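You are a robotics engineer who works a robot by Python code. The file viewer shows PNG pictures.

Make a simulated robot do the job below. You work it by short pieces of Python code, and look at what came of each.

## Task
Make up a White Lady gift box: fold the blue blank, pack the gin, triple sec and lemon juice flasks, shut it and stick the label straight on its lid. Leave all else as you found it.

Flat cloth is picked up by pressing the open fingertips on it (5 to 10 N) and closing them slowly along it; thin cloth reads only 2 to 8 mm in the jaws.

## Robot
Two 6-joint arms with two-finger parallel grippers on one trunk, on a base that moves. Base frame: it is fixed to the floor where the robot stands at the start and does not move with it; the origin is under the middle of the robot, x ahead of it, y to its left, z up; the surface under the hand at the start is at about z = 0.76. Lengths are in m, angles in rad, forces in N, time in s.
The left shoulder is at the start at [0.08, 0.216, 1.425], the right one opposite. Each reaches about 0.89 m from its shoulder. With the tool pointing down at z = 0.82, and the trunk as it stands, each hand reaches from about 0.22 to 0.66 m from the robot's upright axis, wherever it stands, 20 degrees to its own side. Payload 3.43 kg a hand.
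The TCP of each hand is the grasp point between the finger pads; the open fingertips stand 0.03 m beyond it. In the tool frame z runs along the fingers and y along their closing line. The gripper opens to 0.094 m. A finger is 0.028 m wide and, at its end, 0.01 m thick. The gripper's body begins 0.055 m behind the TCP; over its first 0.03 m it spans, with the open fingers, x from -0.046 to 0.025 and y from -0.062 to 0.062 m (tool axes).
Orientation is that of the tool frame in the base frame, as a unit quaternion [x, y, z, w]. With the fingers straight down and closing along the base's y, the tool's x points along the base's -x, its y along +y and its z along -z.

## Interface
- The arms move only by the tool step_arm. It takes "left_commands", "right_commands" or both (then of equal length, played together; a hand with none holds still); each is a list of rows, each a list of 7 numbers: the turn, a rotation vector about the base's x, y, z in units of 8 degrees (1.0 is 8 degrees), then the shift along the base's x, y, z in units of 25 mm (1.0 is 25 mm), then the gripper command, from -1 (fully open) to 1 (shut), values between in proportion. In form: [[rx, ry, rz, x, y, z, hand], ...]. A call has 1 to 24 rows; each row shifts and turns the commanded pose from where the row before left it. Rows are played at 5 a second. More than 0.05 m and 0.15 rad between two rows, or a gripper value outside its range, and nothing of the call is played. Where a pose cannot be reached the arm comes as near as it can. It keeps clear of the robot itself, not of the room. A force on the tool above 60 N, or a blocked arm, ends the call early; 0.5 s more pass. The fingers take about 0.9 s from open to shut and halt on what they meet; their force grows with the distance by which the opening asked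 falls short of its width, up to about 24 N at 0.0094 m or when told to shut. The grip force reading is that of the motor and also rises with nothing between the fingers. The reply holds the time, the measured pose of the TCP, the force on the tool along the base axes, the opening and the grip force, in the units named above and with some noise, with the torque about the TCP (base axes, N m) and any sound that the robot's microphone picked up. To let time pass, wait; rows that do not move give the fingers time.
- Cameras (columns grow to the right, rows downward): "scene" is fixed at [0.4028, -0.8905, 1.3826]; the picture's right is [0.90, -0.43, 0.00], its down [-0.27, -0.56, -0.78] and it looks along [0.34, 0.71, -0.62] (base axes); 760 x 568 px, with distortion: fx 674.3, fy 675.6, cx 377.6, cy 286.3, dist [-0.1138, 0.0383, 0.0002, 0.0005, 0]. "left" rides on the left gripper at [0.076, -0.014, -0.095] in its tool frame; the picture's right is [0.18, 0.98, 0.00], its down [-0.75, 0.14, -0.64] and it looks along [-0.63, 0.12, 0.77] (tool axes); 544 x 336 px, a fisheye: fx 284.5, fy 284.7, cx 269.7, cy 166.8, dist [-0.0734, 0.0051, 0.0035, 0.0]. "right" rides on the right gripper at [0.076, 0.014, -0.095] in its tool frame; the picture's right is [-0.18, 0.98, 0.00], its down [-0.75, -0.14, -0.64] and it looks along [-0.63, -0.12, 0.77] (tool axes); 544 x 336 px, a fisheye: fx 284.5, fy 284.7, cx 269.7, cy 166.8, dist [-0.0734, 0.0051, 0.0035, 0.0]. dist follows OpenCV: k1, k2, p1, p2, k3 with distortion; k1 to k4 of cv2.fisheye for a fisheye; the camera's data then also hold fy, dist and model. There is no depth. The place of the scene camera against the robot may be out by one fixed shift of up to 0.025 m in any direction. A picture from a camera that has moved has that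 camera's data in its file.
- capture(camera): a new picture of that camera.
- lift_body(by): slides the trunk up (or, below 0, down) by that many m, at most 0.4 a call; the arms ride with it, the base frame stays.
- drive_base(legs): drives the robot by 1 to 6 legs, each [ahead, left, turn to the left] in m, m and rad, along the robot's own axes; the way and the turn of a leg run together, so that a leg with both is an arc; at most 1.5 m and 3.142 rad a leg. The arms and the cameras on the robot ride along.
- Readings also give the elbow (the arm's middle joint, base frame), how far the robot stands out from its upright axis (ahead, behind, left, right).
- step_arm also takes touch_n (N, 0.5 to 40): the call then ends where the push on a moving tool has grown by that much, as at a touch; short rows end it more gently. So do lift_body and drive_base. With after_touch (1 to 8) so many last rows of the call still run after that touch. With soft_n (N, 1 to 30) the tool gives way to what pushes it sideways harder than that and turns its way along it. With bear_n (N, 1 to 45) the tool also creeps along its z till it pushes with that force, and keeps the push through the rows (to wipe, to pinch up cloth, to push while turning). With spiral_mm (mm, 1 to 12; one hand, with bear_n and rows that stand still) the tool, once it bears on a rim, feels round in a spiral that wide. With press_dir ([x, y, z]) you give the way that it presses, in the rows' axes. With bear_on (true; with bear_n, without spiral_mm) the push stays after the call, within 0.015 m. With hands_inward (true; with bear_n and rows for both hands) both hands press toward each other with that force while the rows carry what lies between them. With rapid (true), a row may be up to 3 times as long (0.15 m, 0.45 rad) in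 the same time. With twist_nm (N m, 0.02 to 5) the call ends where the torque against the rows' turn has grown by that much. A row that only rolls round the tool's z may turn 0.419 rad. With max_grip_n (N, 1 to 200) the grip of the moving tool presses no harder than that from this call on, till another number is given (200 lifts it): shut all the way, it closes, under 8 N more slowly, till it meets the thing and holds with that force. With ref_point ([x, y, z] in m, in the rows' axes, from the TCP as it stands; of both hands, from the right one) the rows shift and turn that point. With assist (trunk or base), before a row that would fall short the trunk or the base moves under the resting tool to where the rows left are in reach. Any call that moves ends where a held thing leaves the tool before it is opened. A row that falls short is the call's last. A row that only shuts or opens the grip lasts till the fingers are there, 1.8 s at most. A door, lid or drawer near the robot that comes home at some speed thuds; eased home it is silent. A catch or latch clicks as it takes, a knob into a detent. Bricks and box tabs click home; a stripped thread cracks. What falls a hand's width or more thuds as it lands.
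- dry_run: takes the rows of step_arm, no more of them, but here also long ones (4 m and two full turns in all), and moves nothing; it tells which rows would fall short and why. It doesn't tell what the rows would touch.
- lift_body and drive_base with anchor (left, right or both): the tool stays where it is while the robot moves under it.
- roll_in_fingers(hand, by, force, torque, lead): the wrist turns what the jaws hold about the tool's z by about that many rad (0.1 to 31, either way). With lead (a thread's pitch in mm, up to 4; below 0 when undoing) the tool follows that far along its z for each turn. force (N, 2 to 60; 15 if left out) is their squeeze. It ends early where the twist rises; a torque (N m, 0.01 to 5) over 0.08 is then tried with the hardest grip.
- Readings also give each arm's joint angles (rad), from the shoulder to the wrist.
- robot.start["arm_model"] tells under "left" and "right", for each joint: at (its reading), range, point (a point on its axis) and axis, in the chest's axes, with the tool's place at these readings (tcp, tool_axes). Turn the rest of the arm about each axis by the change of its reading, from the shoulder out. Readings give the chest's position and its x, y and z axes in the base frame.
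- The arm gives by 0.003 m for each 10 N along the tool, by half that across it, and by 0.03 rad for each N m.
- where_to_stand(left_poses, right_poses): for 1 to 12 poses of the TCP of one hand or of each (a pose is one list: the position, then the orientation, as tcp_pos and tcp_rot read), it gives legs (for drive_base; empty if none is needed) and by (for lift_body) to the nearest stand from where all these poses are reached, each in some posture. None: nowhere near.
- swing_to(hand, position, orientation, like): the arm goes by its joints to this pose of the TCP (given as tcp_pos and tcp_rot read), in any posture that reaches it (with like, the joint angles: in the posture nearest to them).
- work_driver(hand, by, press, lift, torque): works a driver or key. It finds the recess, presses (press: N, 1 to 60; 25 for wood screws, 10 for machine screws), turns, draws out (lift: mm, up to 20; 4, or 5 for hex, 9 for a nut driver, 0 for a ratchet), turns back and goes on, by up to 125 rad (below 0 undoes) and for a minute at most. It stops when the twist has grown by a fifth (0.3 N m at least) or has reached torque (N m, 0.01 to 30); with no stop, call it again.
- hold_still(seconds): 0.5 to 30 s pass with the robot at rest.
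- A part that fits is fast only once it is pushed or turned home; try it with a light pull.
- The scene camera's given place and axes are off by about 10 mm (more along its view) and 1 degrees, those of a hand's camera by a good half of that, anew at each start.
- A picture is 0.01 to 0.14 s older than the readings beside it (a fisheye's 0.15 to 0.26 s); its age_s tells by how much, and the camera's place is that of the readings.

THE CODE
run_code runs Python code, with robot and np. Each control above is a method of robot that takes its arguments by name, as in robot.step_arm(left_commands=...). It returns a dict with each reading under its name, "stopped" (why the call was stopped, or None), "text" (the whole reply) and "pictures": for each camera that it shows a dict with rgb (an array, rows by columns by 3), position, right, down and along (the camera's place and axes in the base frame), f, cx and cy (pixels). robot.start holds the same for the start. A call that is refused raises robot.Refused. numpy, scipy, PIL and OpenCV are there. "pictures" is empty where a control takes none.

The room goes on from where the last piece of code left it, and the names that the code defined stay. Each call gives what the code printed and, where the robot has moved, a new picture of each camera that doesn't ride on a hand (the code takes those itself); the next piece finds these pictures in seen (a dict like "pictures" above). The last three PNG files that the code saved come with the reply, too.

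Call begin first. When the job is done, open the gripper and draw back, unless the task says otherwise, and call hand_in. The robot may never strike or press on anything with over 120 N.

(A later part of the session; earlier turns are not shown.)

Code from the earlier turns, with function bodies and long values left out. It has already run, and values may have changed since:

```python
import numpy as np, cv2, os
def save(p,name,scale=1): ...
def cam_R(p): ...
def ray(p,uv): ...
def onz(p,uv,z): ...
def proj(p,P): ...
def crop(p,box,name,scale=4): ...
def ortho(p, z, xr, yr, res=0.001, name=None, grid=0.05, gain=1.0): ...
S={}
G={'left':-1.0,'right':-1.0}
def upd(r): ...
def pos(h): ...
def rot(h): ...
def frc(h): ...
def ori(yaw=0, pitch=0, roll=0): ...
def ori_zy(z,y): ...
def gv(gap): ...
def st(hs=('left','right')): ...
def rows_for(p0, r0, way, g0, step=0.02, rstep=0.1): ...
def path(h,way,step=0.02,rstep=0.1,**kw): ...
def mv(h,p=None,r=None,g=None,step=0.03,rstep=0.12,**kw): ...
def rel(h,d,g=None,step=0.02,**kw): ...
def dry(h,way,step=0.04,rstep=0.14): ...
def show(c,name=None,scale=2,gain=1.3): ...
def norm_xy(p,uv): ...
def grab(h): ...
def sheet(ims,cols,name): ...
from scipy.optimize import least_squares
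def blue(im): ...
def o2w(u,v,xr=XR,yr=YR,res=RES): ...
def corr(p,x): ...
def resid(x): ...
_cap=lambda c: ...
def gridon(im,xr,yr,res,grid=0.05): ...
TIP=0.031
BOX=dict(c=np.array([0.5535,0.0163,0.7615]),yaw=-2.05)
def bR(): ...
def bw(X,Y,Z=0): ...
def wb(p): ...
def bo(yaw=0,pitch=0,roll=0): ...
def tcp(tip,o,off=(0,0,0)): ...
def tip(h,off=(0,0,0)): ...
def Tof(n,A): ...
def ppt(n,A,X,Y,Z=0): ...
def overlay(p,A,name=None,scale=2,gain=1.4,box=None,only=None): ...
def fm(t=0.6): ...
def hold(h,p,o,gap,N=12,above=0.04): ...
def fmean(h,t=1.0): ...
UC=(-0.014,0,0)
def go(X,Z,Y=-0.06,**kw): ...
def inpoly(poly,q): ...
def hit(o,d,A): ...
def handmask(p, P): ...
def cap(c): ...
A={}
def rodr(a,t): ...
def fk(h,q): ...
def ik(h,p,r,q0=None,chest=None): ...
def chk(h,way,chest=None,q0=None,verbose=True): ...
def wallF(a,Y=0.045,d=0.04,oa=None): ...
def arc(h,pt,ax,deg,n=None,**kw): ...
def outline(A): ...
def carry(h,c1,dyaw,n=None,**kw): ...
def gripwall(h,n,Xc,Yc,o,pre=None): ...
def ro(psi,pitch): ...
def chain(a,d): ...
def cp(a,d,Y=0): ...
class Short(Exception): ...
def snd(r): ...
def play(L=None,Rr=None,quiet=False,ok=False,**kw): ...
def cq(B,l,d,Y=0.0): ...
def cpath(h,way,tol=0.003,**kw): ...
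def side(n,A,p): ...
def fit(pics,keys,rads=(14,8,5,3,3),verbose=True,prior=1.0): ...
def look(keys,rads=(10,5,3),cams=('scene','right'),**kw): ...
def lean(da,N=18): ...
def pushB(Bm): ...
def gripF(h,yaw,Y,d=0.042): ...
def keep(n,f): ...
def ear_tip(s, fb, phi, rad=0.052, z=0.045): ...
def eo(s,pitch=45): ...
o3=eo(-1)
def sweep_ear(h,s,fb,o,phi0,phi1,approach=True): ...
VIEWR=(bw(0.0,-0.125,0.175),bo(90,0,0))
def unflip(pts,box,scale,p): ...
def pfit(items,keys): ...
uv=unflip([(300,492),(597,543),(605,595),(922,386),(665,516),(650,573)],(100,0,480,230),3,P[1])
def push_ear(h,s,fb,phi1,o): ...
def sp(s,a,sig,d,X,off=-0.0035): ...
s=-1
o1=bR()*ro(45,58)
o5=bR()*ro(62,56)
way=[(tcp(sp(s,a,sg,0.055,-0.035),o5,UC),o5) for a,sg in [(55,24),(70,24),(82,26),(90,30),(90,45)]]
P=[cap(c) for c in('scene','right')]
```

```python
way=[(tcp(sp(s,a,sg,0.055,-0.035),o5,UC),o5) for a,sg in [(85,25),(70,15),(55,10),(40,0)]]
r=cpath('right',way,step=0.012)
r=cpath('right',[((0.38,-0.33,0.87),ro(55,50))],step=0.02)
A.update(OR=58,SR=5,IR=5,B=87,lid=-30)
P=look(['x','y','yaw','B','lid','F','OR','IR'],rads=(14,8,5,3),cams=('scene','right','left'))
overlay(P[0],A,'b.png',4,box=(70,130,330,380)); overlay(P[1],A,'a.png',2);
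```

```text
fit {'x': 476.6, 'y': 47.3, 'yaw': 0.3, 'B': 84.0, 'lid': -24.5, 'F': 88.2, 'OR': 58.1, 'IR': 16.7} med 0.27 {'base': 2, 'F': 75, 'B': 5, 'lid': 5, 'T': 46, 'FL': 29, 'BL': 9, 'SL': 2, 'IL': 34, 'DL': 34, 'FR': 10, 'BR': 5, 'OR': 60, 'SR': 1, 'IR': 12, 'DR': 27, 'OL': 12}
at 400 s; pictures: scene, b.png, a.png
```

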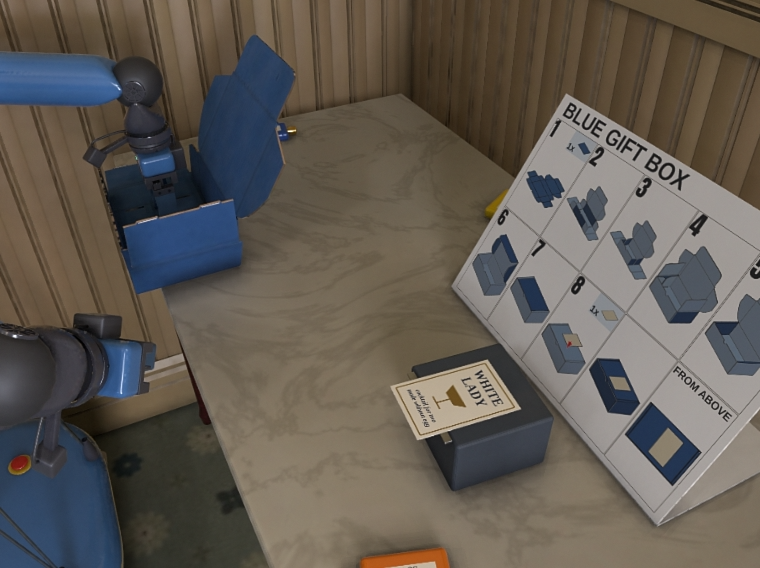

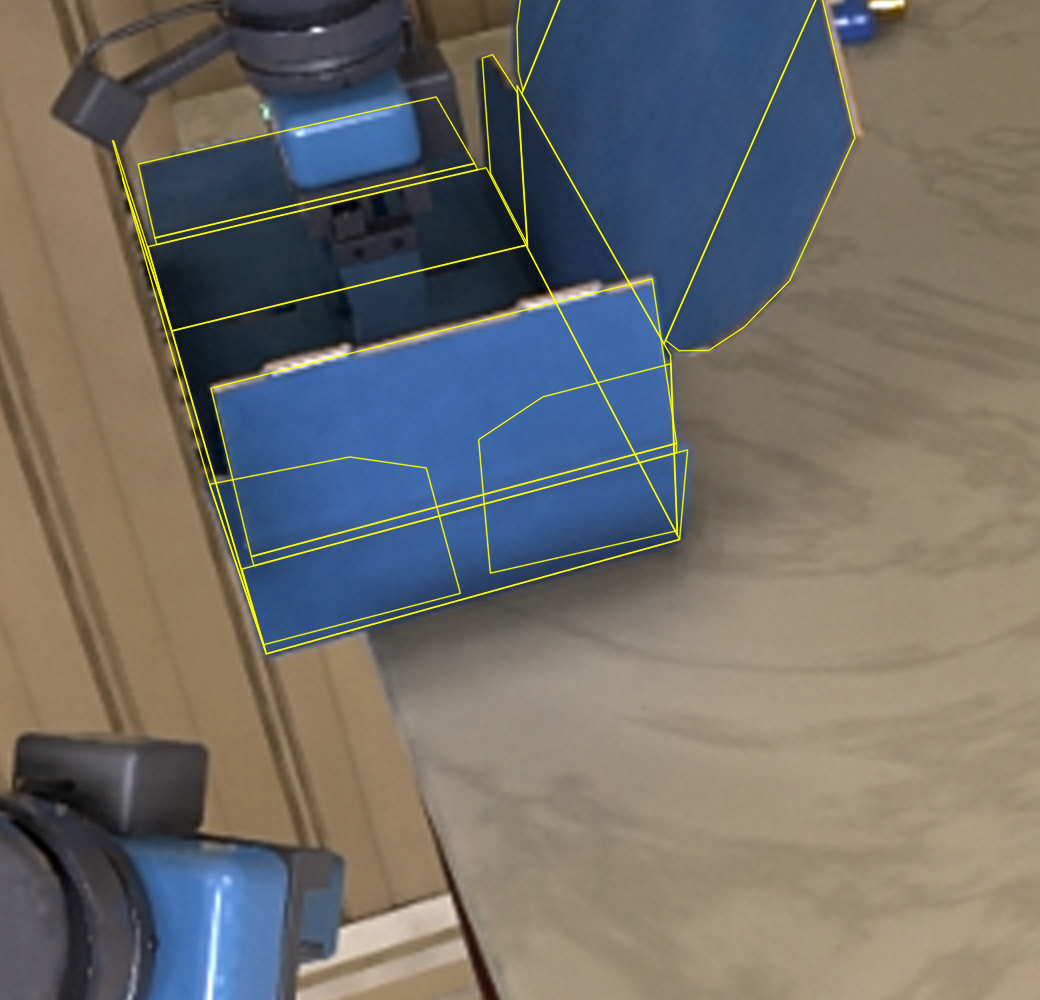

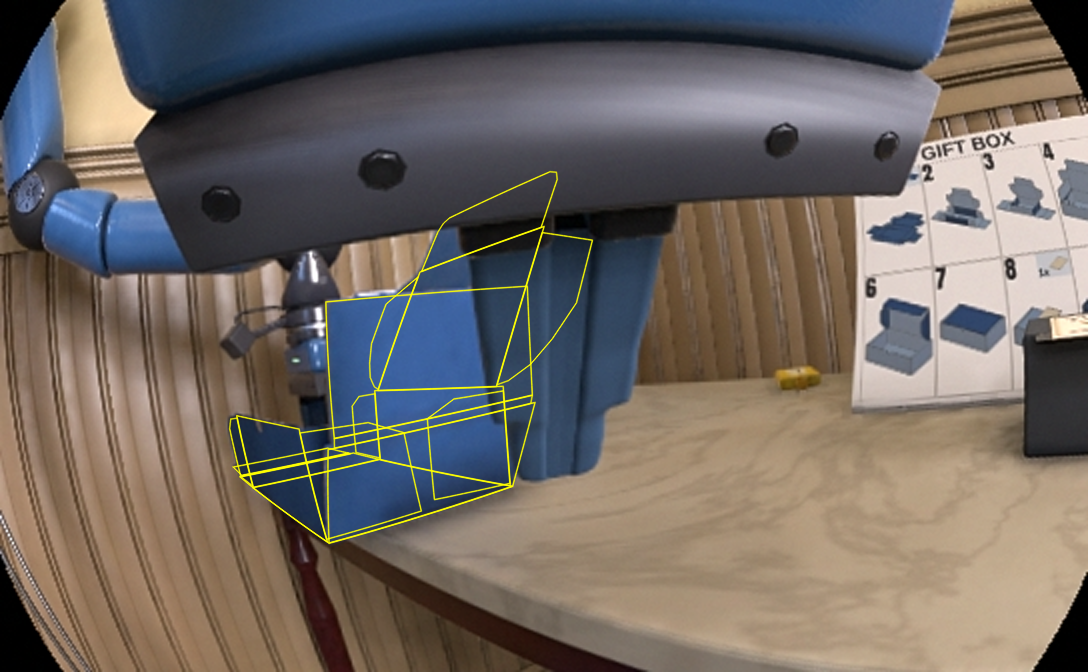

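```python
GAP=0.086
def fing(s,a,sig,d=0.048,gap=GAP,X=0.0):
    ab=np.radians(a+sig); off=-(0.0035+0.005*abs(np.sin(ab)))
    c=sp(s,a,sig,d,X,off)          # centre of the inner fingertip
    return c+bR().apply([0,s*(gap/2+0.005),TIP])
def yz(h,s):
    q=wb(tip(h)); g=S[h+'_finger_gap']; c=0.1205-s*q[1]
    return 'inner pad %.4f outer pad %.4f z %.4f X %.4f'%(c+g/2,c-g/2,q[2],q[0])
ov=bo()
w0=fing(s,58,22)+bR().apply([0,s*0.025,0])
seq=[(58,22),(68,24),(80,28),(90,35),(90,50),(90,65),(90,80),(90,92),(90,104)]
dry('right',[((0.43,-0.28,0.90),bR()*ro(25,20)),(w0,ov)]+[(fing(s,a,sg),ov) for a,sg in seq+[(90,120)]])
r=cpath('right',[((0.43,-0.28,0.90),bR()*ro(25,20),gv(GAP)),(w0,ov)],step=0.02)
r=cpath('right',[(fing(s,a,sg),ov) for a,sg in seq],step=0.007); print(fmean('right',0.5),yz('right',s))
A.update(OR=90,SR=52,IR=52)
P=[cap(c) for c in('scene','right','left')]
overlay(P[0],A,'b.png',4,box=(70,130,330,380)); overlay(P[1],A,'a.png',2); overlay(P[2],A,'c.png',2);
```

```text
every row is in reach
[0.5 0.7 1.4] inner pad 0.0470 outer pad -0.0389 z 0.0743 X 0.0010
at 411 s; pictures: scene, b.png, a.png, c.png
```

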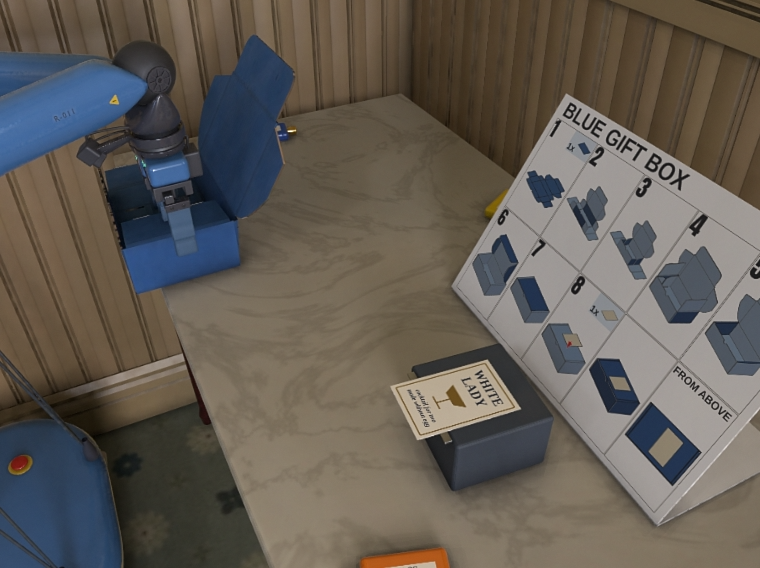

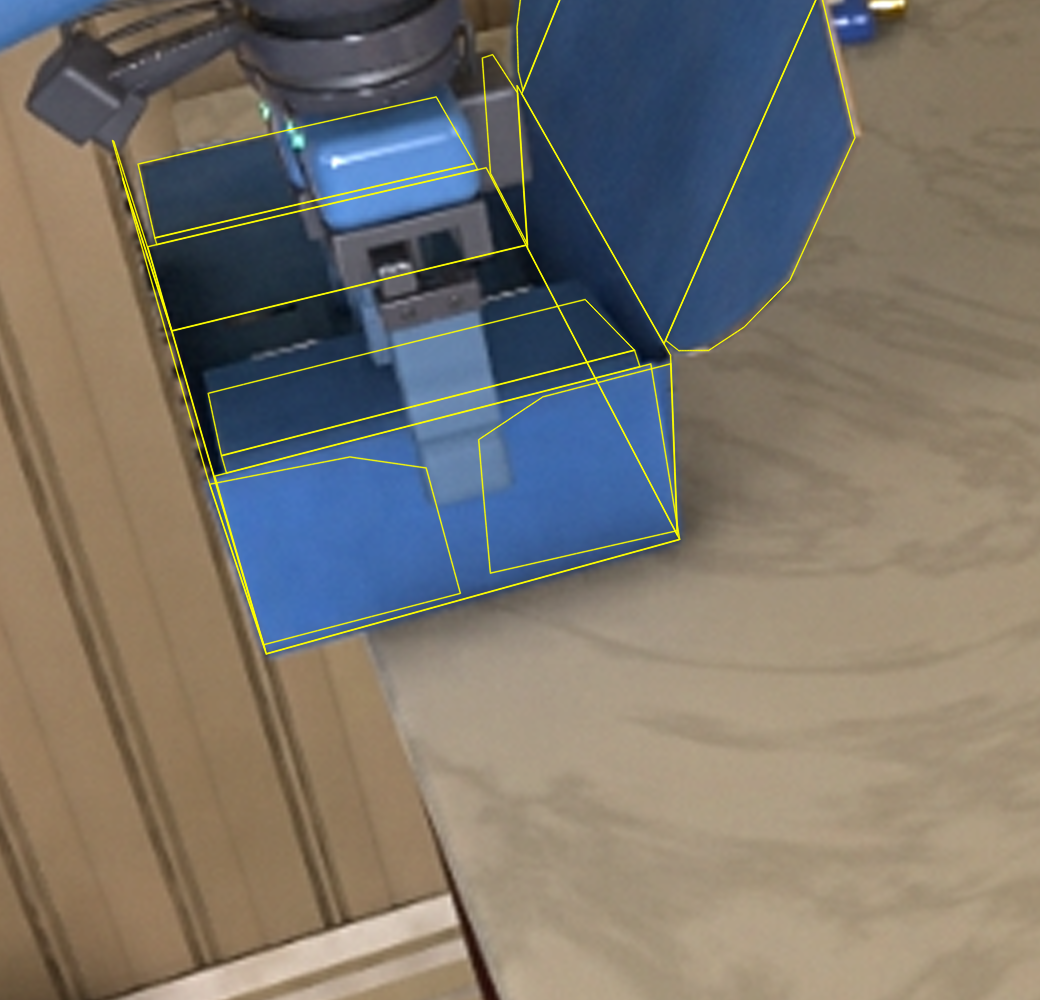

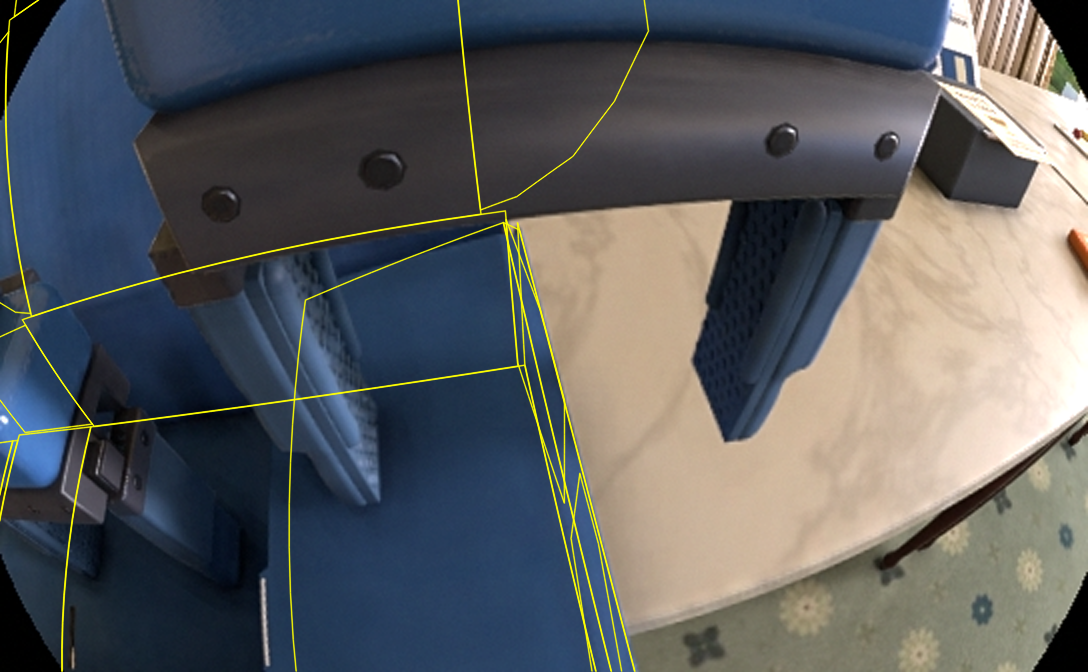

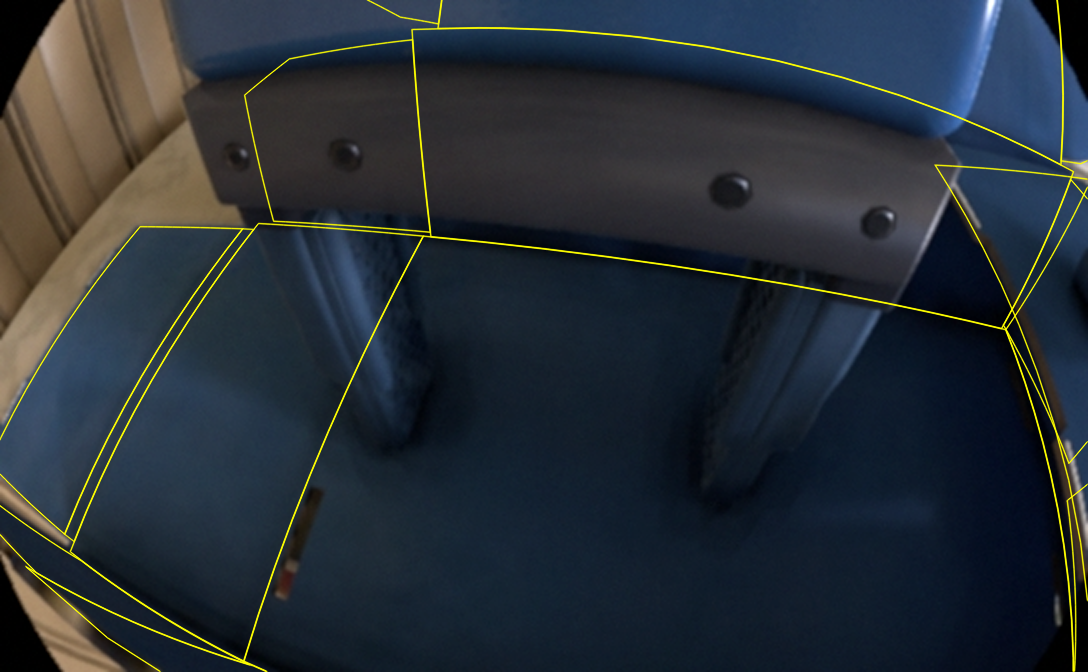

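```python
def jaw(h,s,inner,outer,z,X=0.0,n=None,**kw):
    g0=S[h+'_finger_gap']; g1=inner-outer
    p0=pos(h); p1=bw(X,s*(0.1205-(inner+outer)/2),z+TIP)
    n=n or max(1,int(abs(g1-g0)/0.0045))
    way=[(p0+(p1-p0)*(i+1)/n,bo(),gv(g0+(g1-g0)*(i+1)/n) if abs(g1-g0)>0.003 else None,2) for i in range(n)]
    r=path(h,way,step=0.004,**kw); f=fmean(h,0.5)
    print(yz(h,s),'F',f,'grip',S[h+'_finger_force'],'other',frc('left' if h=='right' else 'right'))
jaw('right',s,0.046,-0.040,0.062)
jaw('right',s,0.045,-0.008,0.059)
jaw('right',s,0.039,-0.007,0.048)
A.update(SR=64,IR=64)
P=[cap(c) for c in('scene','right','left')]
overlay(P[0],A,'b.png',4,box=(70,130,330,380)); overlay(P[1],None,'a.png',2,gain=2); overlay(P[2],None,'c.png',2,gain=2.5);
```

```text
inner pad 0.0469 outer pad -0.0389 z 0.0617 X -0.0000 F [-1.7  0.7  2. ] grip 0.3 other [-0.9  0.5 24.3]
inner pad 0.0440 outer pad -0.0094 z 0.0583 X 0.0013 F [0.5 0.  2.5] grip 0.2 other [-0.8  0.3 25.3]
inner pad 0.0386 outer pad -0.0078 z 0.0481 X 0.0015 F [1.  0.1 2.4] grip 0.0 other [-1.3  1.  25.1]
at 417 s; pictures: scene, b.png, a.png, c.png
```

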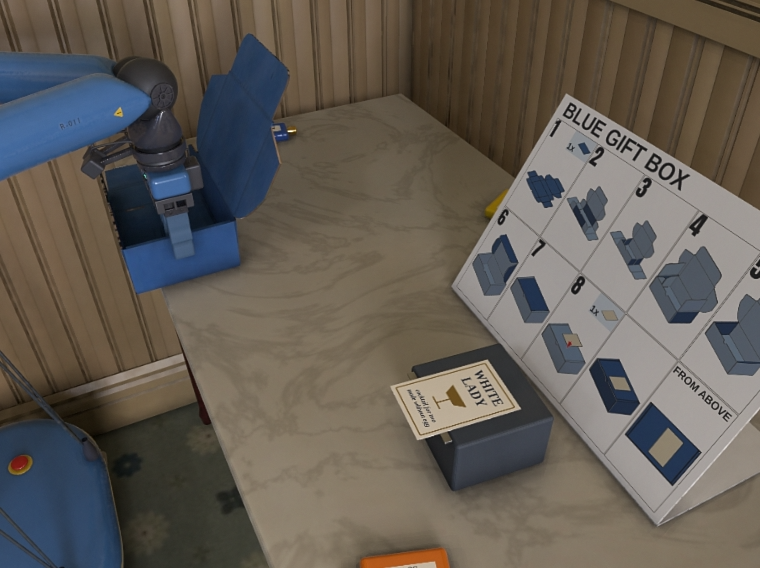

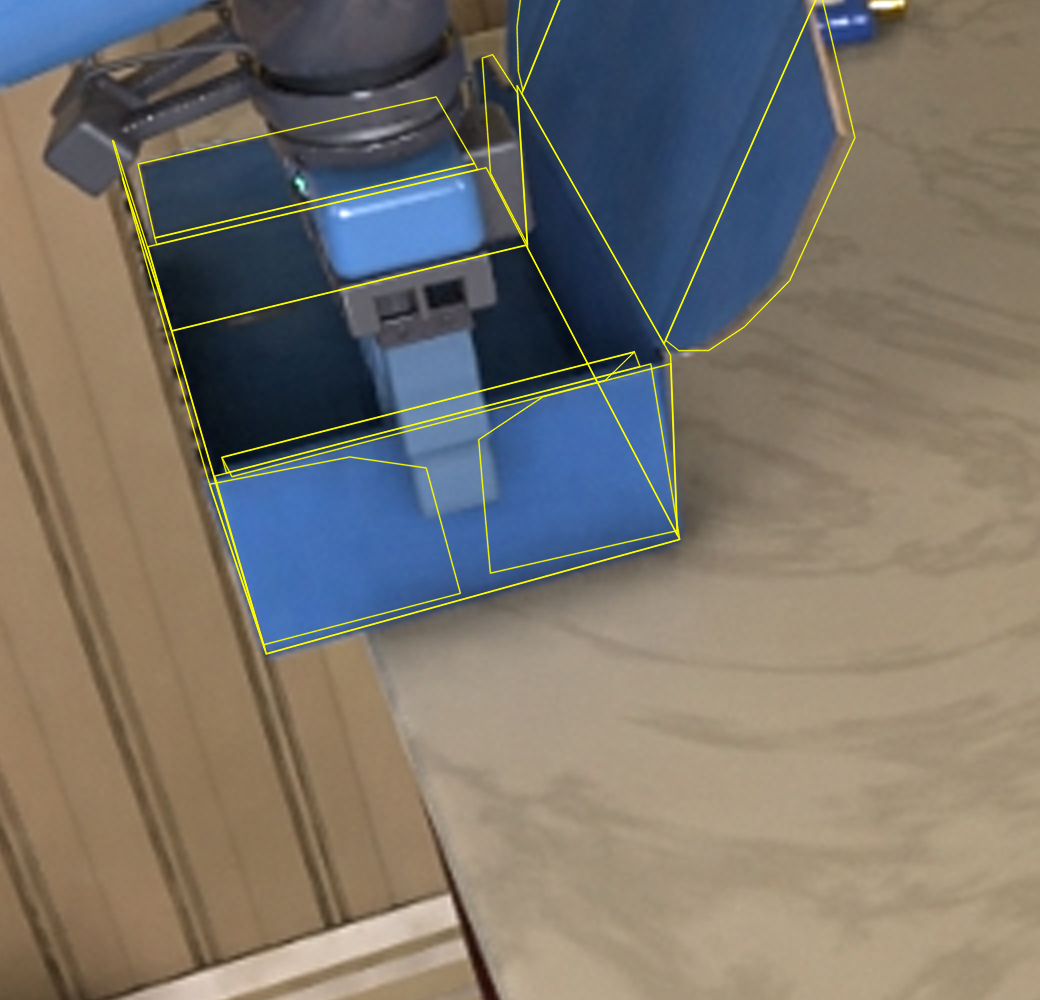

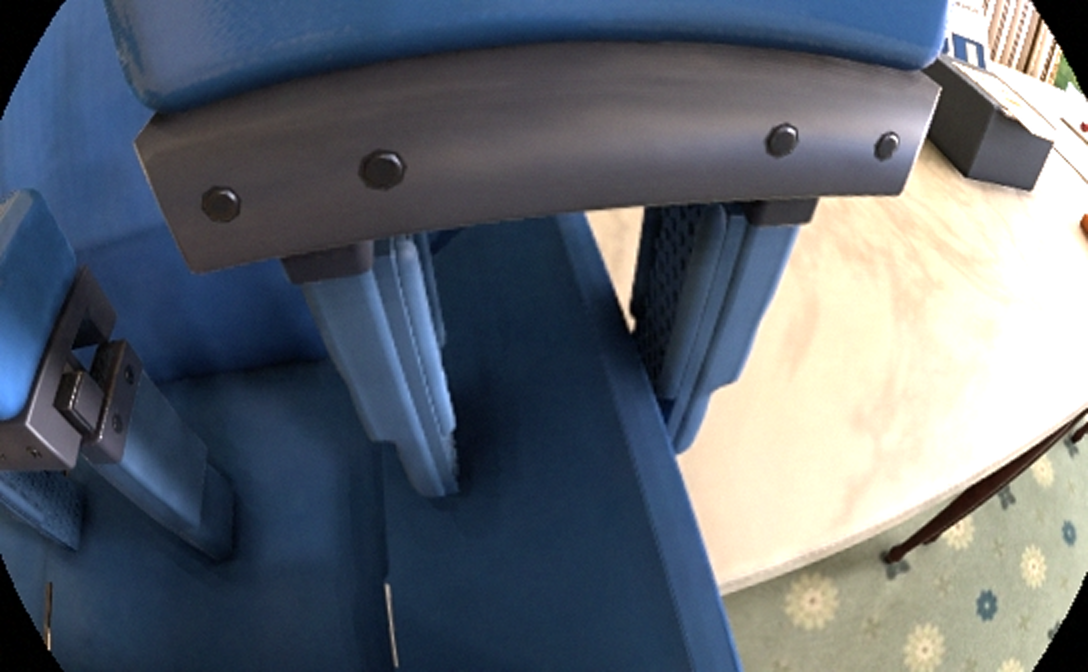

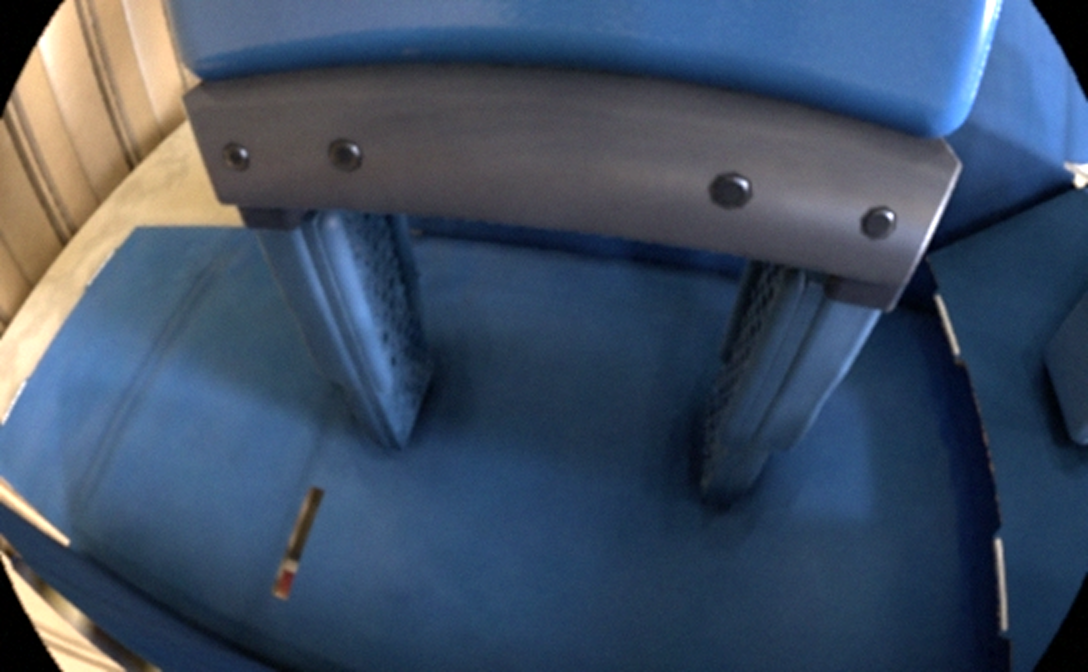

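```python
jaw('right',s,0.031,-0.006,0.040)
jaw('right',s,0.024,-0.005,0.033)
jaw('right',s,0.017,-0.004,0.030)
jaw('right',s,0.012,-0.004,0.030)
P=[cap(c) for c in('scene','right','left')]
overlay(P[1],None,'a.png',2,gain=2); overlay(P[2],None,'c.png',2,gain=2.5);
```

```text
inner pad 0.0325 outer pad -0.0048 z 0.0410 X -0.0022 F [1.4 1.3 2.5] grip 1.0 other [-0.6  0.4 25. ]
inner pad 0.0244 outer pad -0.0048 z 0.0326 X 0.0017 F [-0.7  1.6  1.2] grip 1.3 other [-1.6  0.3 24.8]
inner pad 0.0218 outer pad -0.0036 z 0.0315 X 0.0015 F [2.7 5.1 4.7] grip 9.4 other [-1.3 -0.4 24.8]
inner pad 0.0178 outer pad -0.0051 z 0.0326 X -0.0000 F [ 4.  12.6  6.8] grip 14.5 other [-1.5 -3.3 25.5]
at 424 s; pictures: scene, a.png, c.png
```

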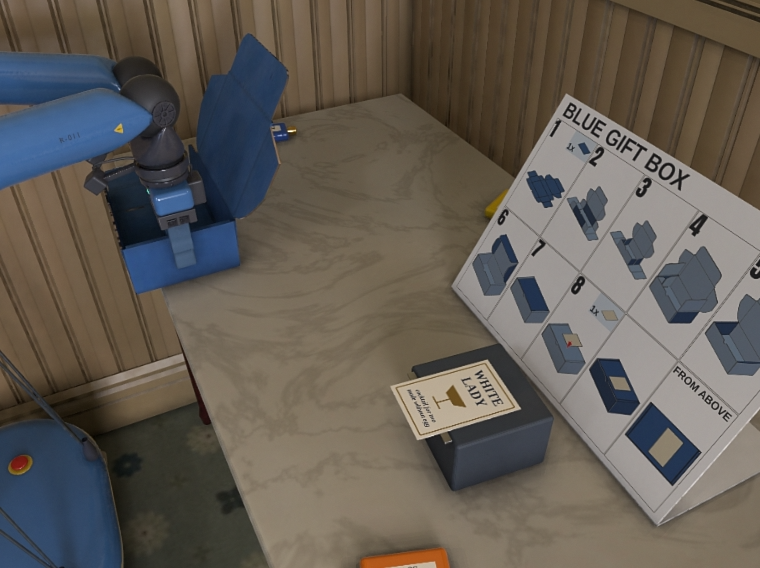

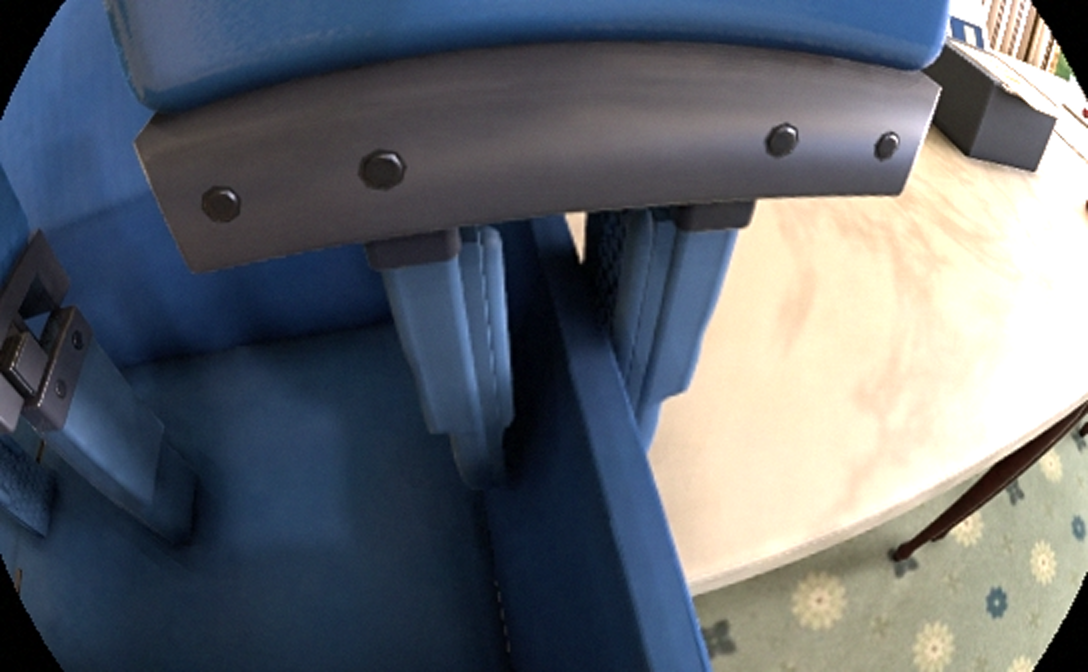

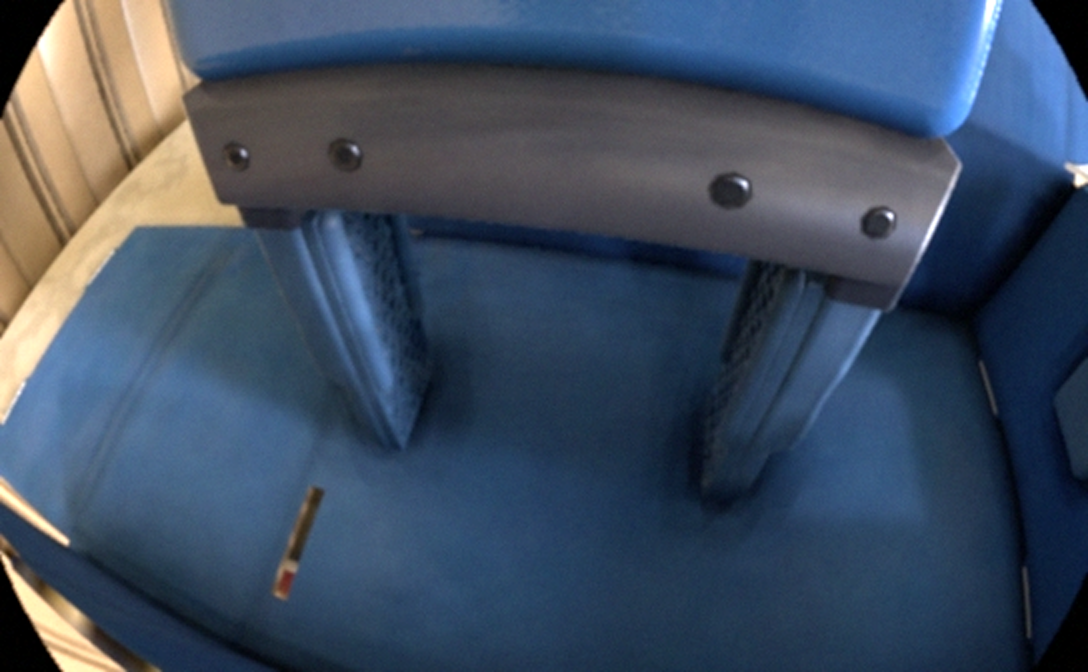

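```python
jaw('right',s,0.028,-0.006,0.032)
jaw('right',s,0.036,-0.006,0.012)
jaw('right',s,0.028,-0.004,0.011)
jaw('right',s,0.022,-0.003,0.012)
jaw('right',s,0.017,-0.002,0.014)
P=[cap(c) for c in('scene','right','left')]
overlay(P[1],None,'a.png',2,gain=2); overlay(P[2],None,'c.png',2,gain=2.5);
```

```text
inner pad 0.0239 outer pad -0.0105 z 0.0264 X -0.0028 F [ 1.5  0.9 -0.1] grip 0.2 other [-1.1  0.2 25.1]
inner pad 0.0369 outer pad -0.0055 z 0.0141 X -0.0001 F [-1.5  0.7  1.1] grip 0.2 other [-0.3  0.2 25.8]
inner pad 0.0277 outer pad -0.0045 z 0.0102 X 0.0004 F [-0.9  1.1  2.5] grip 1.7 other [-1.5 -1.4 24.9]
inner pad 0.0235 outer pad -0.0046 z 0.0112 X -0.0003 F [0.8 3.1 0.3] grip 6.7 other [-2.  -0.1 25.4]
inner pad 0.0181 outer pad -0.0040 z 0.0142 X -0.0001 F [-1.   1.9  0.2] grip 9.7 other [-1.6  0.4 25.3]
at 432 s; pictures: scene, a.png, c.png
```

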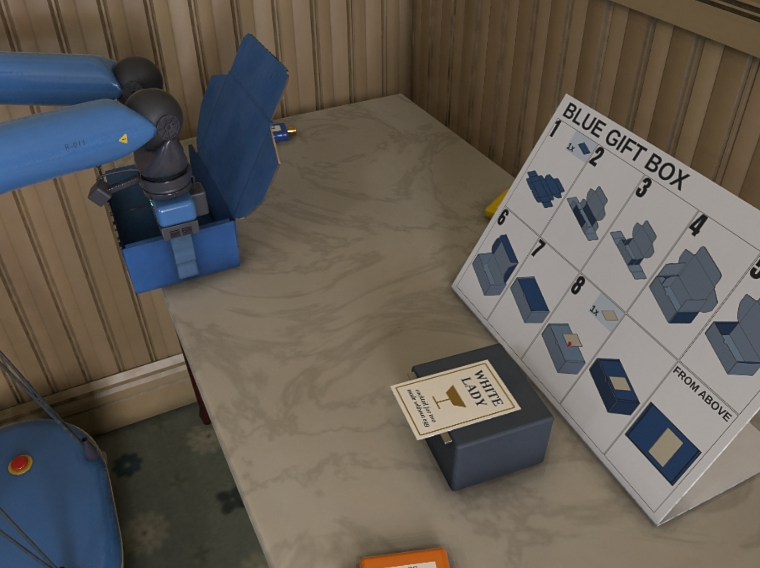

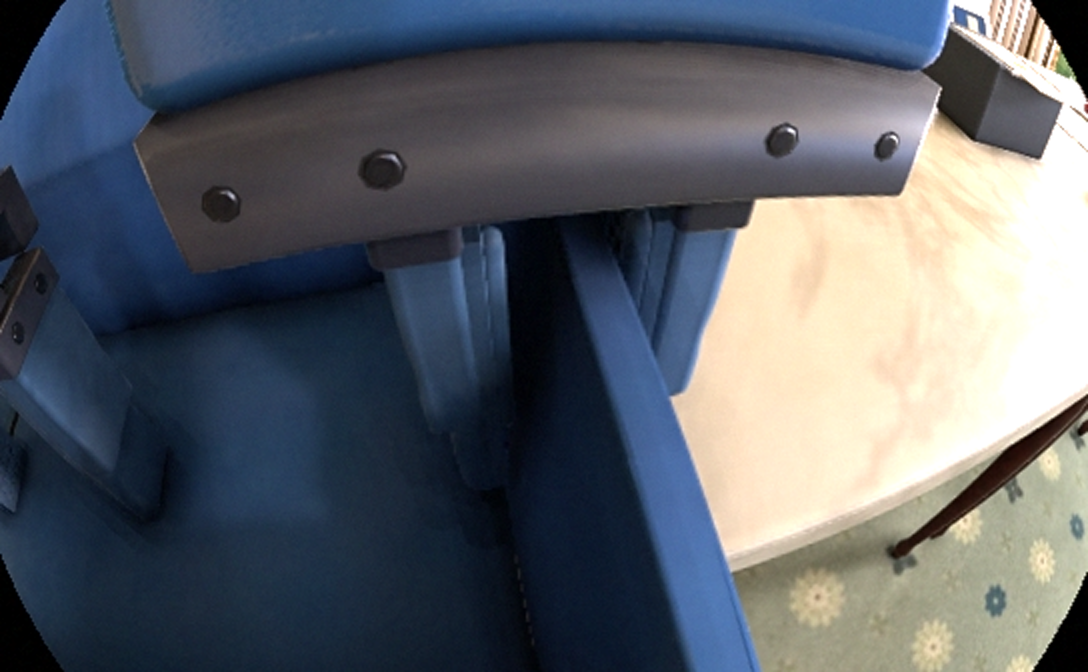

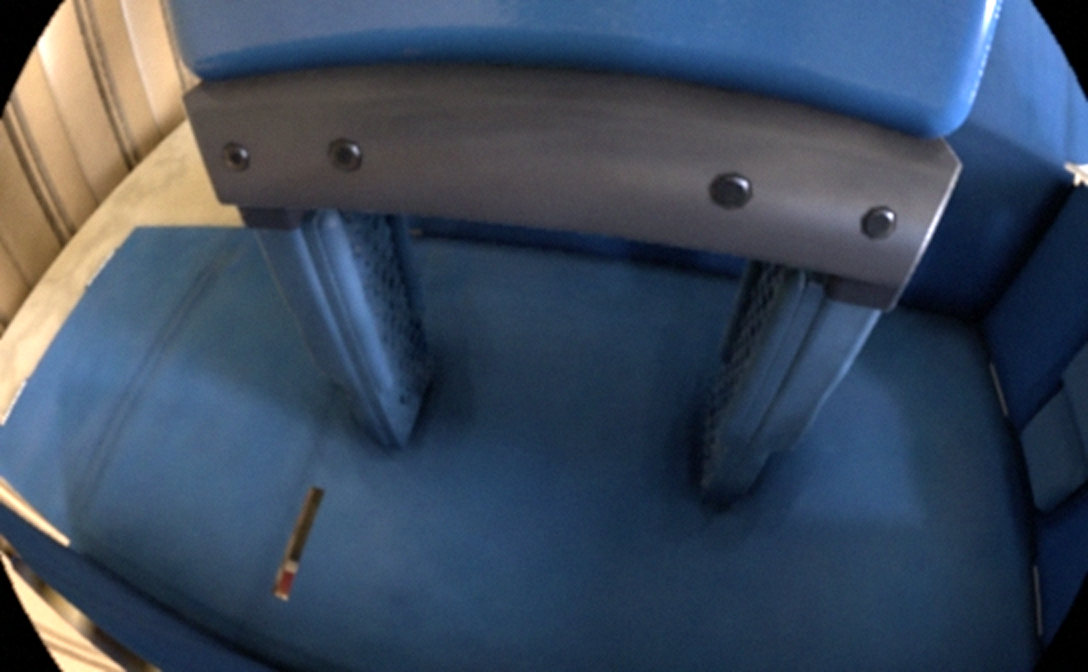

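```python
def squeeze(h,s,gap,c,z):
    r=path(h,[(bw(0,s*(0.1205-c),z+TIP),bo(),gv(gap),3)],step=0.004); f=fmean(h,0.5)
    print(yz(h,s),'F',f,'grip',S[h+'_finger_force'],'gap',S[h+'_finger_gap'])
    return r
r=squeeze('right',s,0.0145,0.0055,0.0145)
r=squeeze('right',s,0.0105,0.004,0.015)
r=squeeze('right',s,0.0065,0.003,0.015)
P=[cap(c) for c in('scene','right','left')]
overlay(P[1],None,'a.png',2,gain=2); overlay(P[2],None,'c.png',2,gain=2.5);
```

```text
inner pad 0.0149 outer pad -0.0042 z 0.0129 X -0.0004 F [-1.   1.  -2.8] grip 12.9 gap 0.0191
inner pad 0.0119 outer pad -0.0033 z 0.0153 X -0.0004 F [ 0.3 -1.8 -5.9] grip 11.5 gap 0.0152
inner pad 0.0096 outer pad -0.0036 z 0.0133 X 0.0009 F [-0.9 -0.1 -5.4] grip 14.5 gap 0.0132
at 438 s; pictures: scene, a.png, c.png
```

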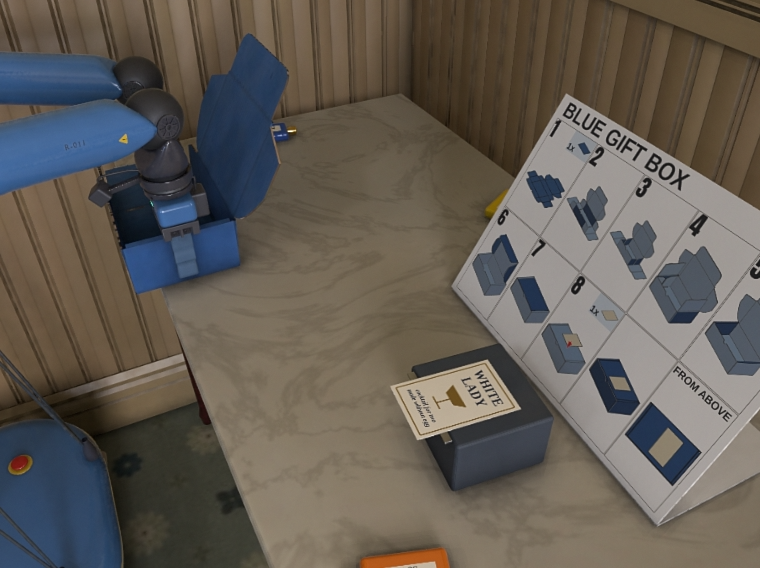

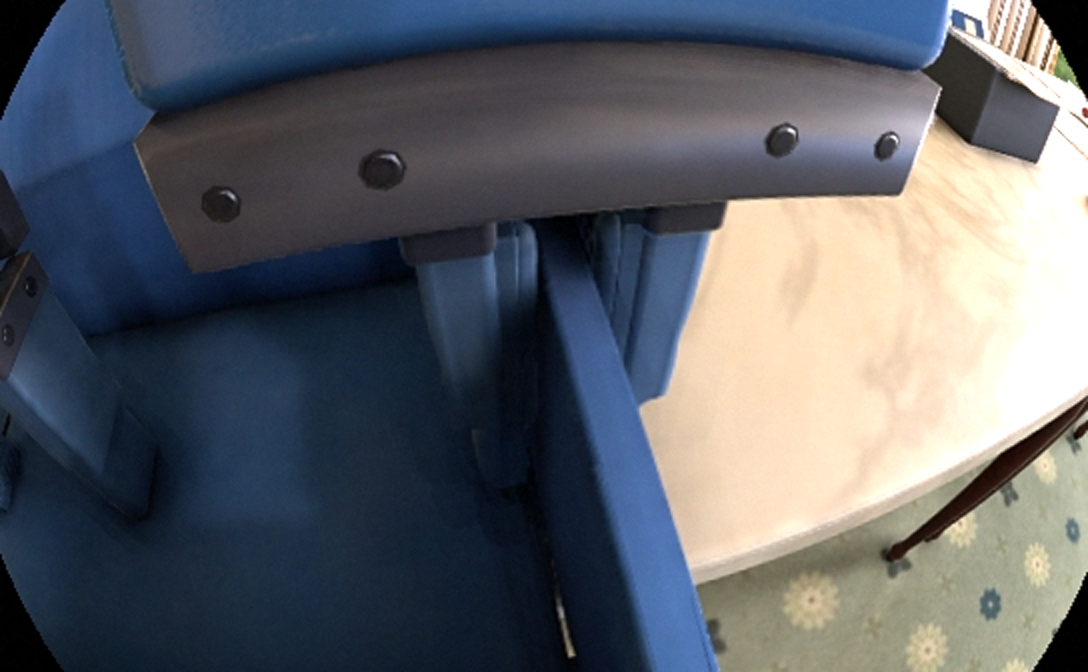

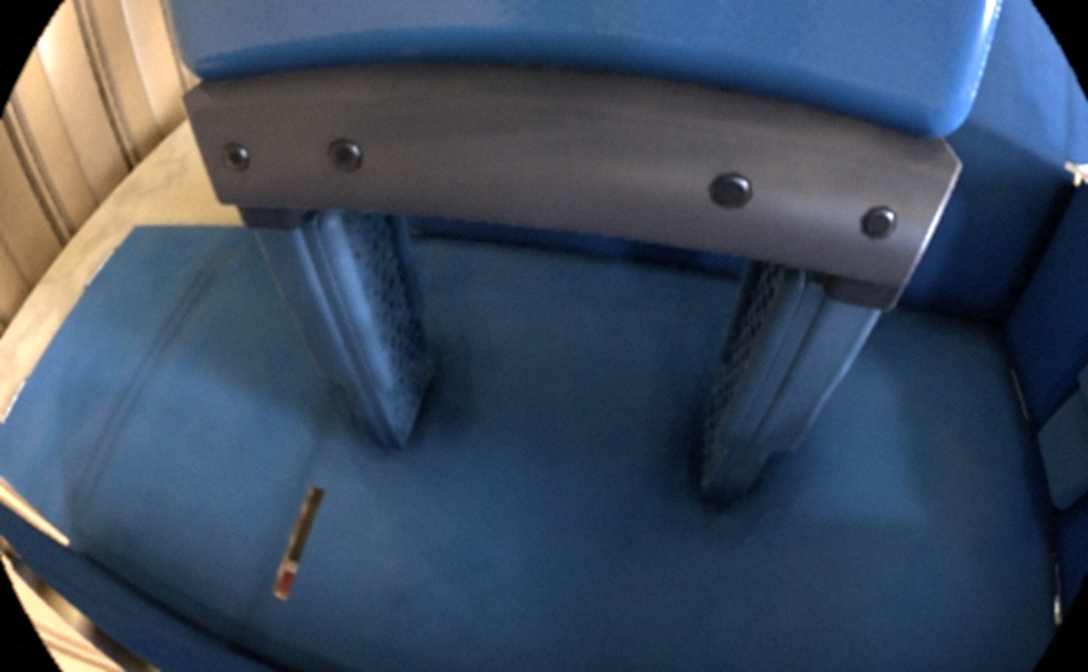

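```python
print(S['text'])
LOG=[]
def upd(r):
    for k,v in r.items():
        if k not in('pictures',): S[k]=v
    for l in r.get('text','').split('\n'):
        if any(w in l.lower() for w in('sound','click','thud','crack','heard','microphone')): print('  SOUND:',l); LOG.append((r.get('clock'),l))
    return r
r=play(Rr=[[0,0,0,0,0,-0.04,G['right']]]*2+[[0,0,0,0,0,0,G['right']]]*2); print(frc('right'),yz('right',s))
r=play(Rr=[[0,0,0,0,0,-0.03,G['right']]]*2+[[0,0,0,0,0,0,G['right']]]*2); print(frc('right'),yz('right',s))
r=mv('right',g=gv(0.018)); print(fmean('right'),S['right_finger_force'],yz('right',s))
r=mv('right',g=gv(0.028)); print(fmean('right'),S['right_finger_force'],yz('right',s))
P=[cap(c) for c in('scene','right','left')]
overlay(P[1],None,'a.png',2,gain=2); overlay(P[2],None,'c.png',2,gain=2.5);
```

```text
clock: 437.6
left_tcp_pos: [0.4812, 0.1031, 0.793]
left_tcp_rot: [0.001, 1.0, 0.001, 0.002]
left_wrist_force: [-2.2, 0.3, 25.7]
left_mean force: [-2.17, 1.11, 25.7]
left_still pressing with: 26
left_ft_torque: [0.08, 0.17, 0.08]
left_finger_gap: 0.0747
left_finger_force: 0.0
left_joint angles: [-0.271, 0.199, 0.0, 1.232, 0.0, -1.428, 0.267]
left_elbow: [0.1875, 0.19, 1.079]
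right_tcp_pos: [0.4781, -0.07, 0.805]
right_tcp_rot: [-0.002, 1.0, -0.003, 0.0]
right_wrist_force: [-0.9, -0.1, -5.4]
right_mean force: [0.03, -0.76, -6.33]
right_ft_torque: [0.1, -0.28, -0.01]
right_finger_gap: 0.0132
right_finger_force: 14.5
right_joint angles: [-0.354, 0.213, 0.0, 1.253, -0.005, -1.471, 0.349]
right_elbow: [0.1868, -0.1766, 1.0805]
trunk travel left (down, up): [-0.757, 0.083]
robot x, y, heading: [-0.0012, 0.0018, -0.005]
stands out: [0.528, 0.332, 0.304, 0.306]
chest position: [-0.0028, -0.0014, 1.4266]
chest axes: [[1.0, 0.0, 0.0017], [0.0, 1.0, 0.0006], [-0.0017, -0.0006, 1.0]]
[-3.8 -0.9 -1. ] inner pad 0.0096 outer pad -0.0036 z 0.0133 X 0.0010
[-4.9 -0.1  1.8] inner pad 0.0096 outer pad -0.0036 z 0.0133 X 0.0011
[ 0.5 -0.7 -0.2] 0.1 inner pad 0.0109 outer pad -0.0072 z 0.0140 X 0.0012
[0.5 0.2 0.2] 0.0 inner pad 0.0161 outer pad -0.0122 z 0.0139 X 0.0011
at 444 s; pictures: scene, a.png, c.png
```

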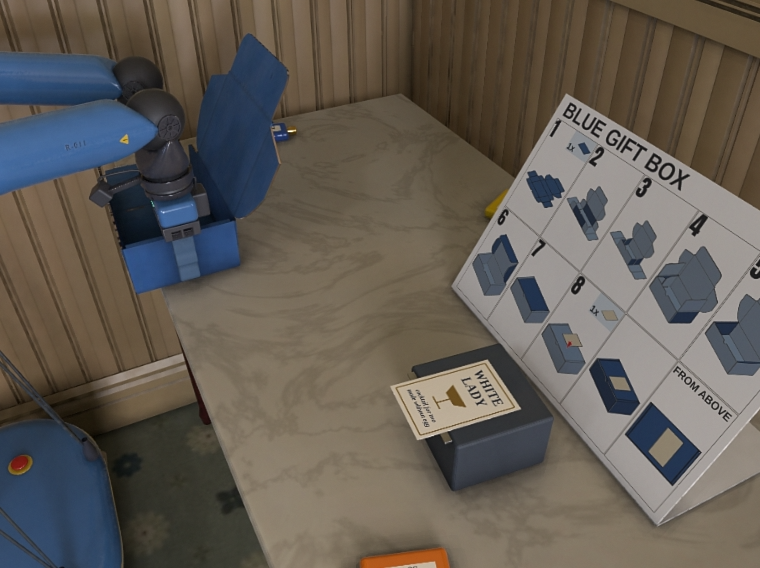

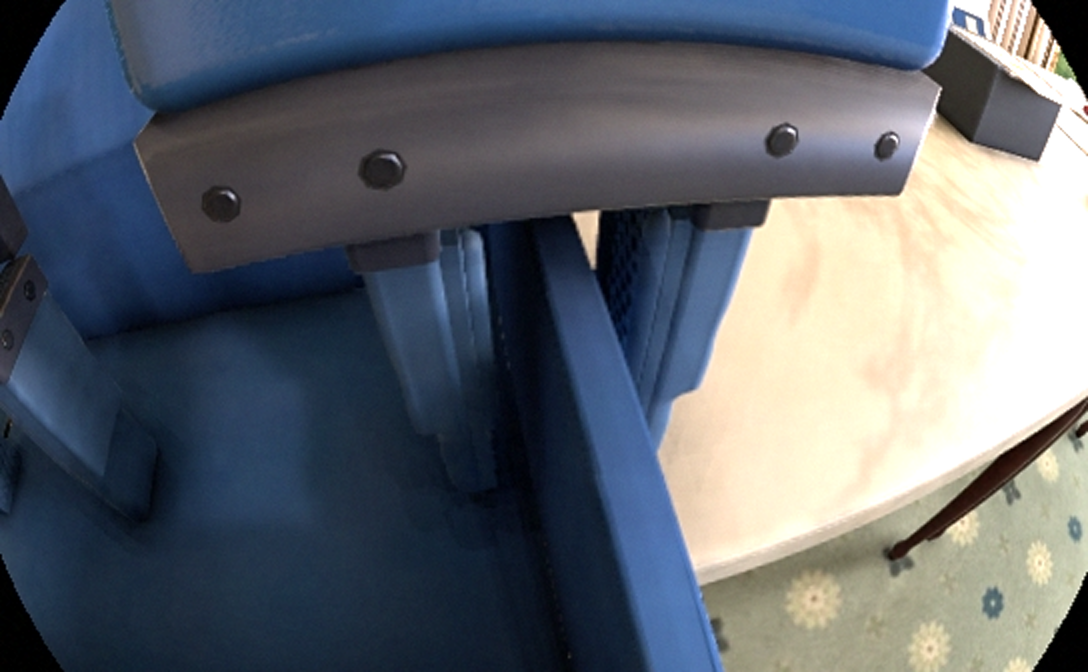

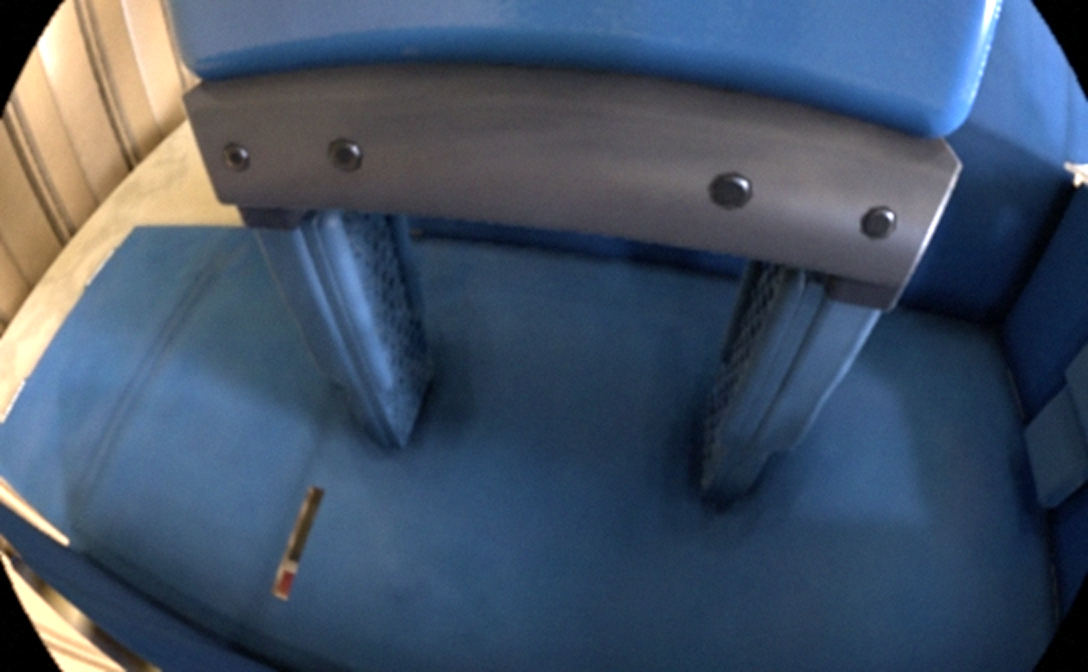

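```python
r=mv('right',g=gv(0.04)); r=rel('right',(0,0,0.09),step=0.012)
r=cpath('right',[((0.44,-0.25,0.90),ori(20,15,0))],step=0.025)
A.update(OR=90,SR=90,IR=90,FR=90,BR=90,B=88,lid=-26)
r=rel('left',(0,0,0.04),step=0.008)
r=cpath('left',[(tcp(bw(0,0.0,0.09),bo(-45)),bo(-45),-1),(tcp(bw(0,-0.04,0.09),bo(-90)),bo(-90))],step=0.02)
P=look(['x','y','yaw','B','lid','F','OR'],rads=(8,5,3),cams=('scene','right','left'))
overlay(P[0],A,'b.png',4,box=(70,130,330,380)); overlay(P[2],None,'c.png',4,gain=2.5,box=(120,0,420,220));
```

```text
fit {'x': 475.8, 'y': 46.1, 'yaw': 0.3, 'B': 85.3, 'lid': -23.7, 'F': 87.6, 'OR': 89.8} med 0.16 {'base': 2, 'F': 13, 'B': 17, 'lid': 3, 'T': 43, 'OL': 2, 'IL': 13, 'DL': 24, 'FR': 9, 'BR': 16, 'OR': 50, 'DR': 27, 'BL': 17, 'SL': 1}
at 454 s; pictures: scene, b.png, c.png
```

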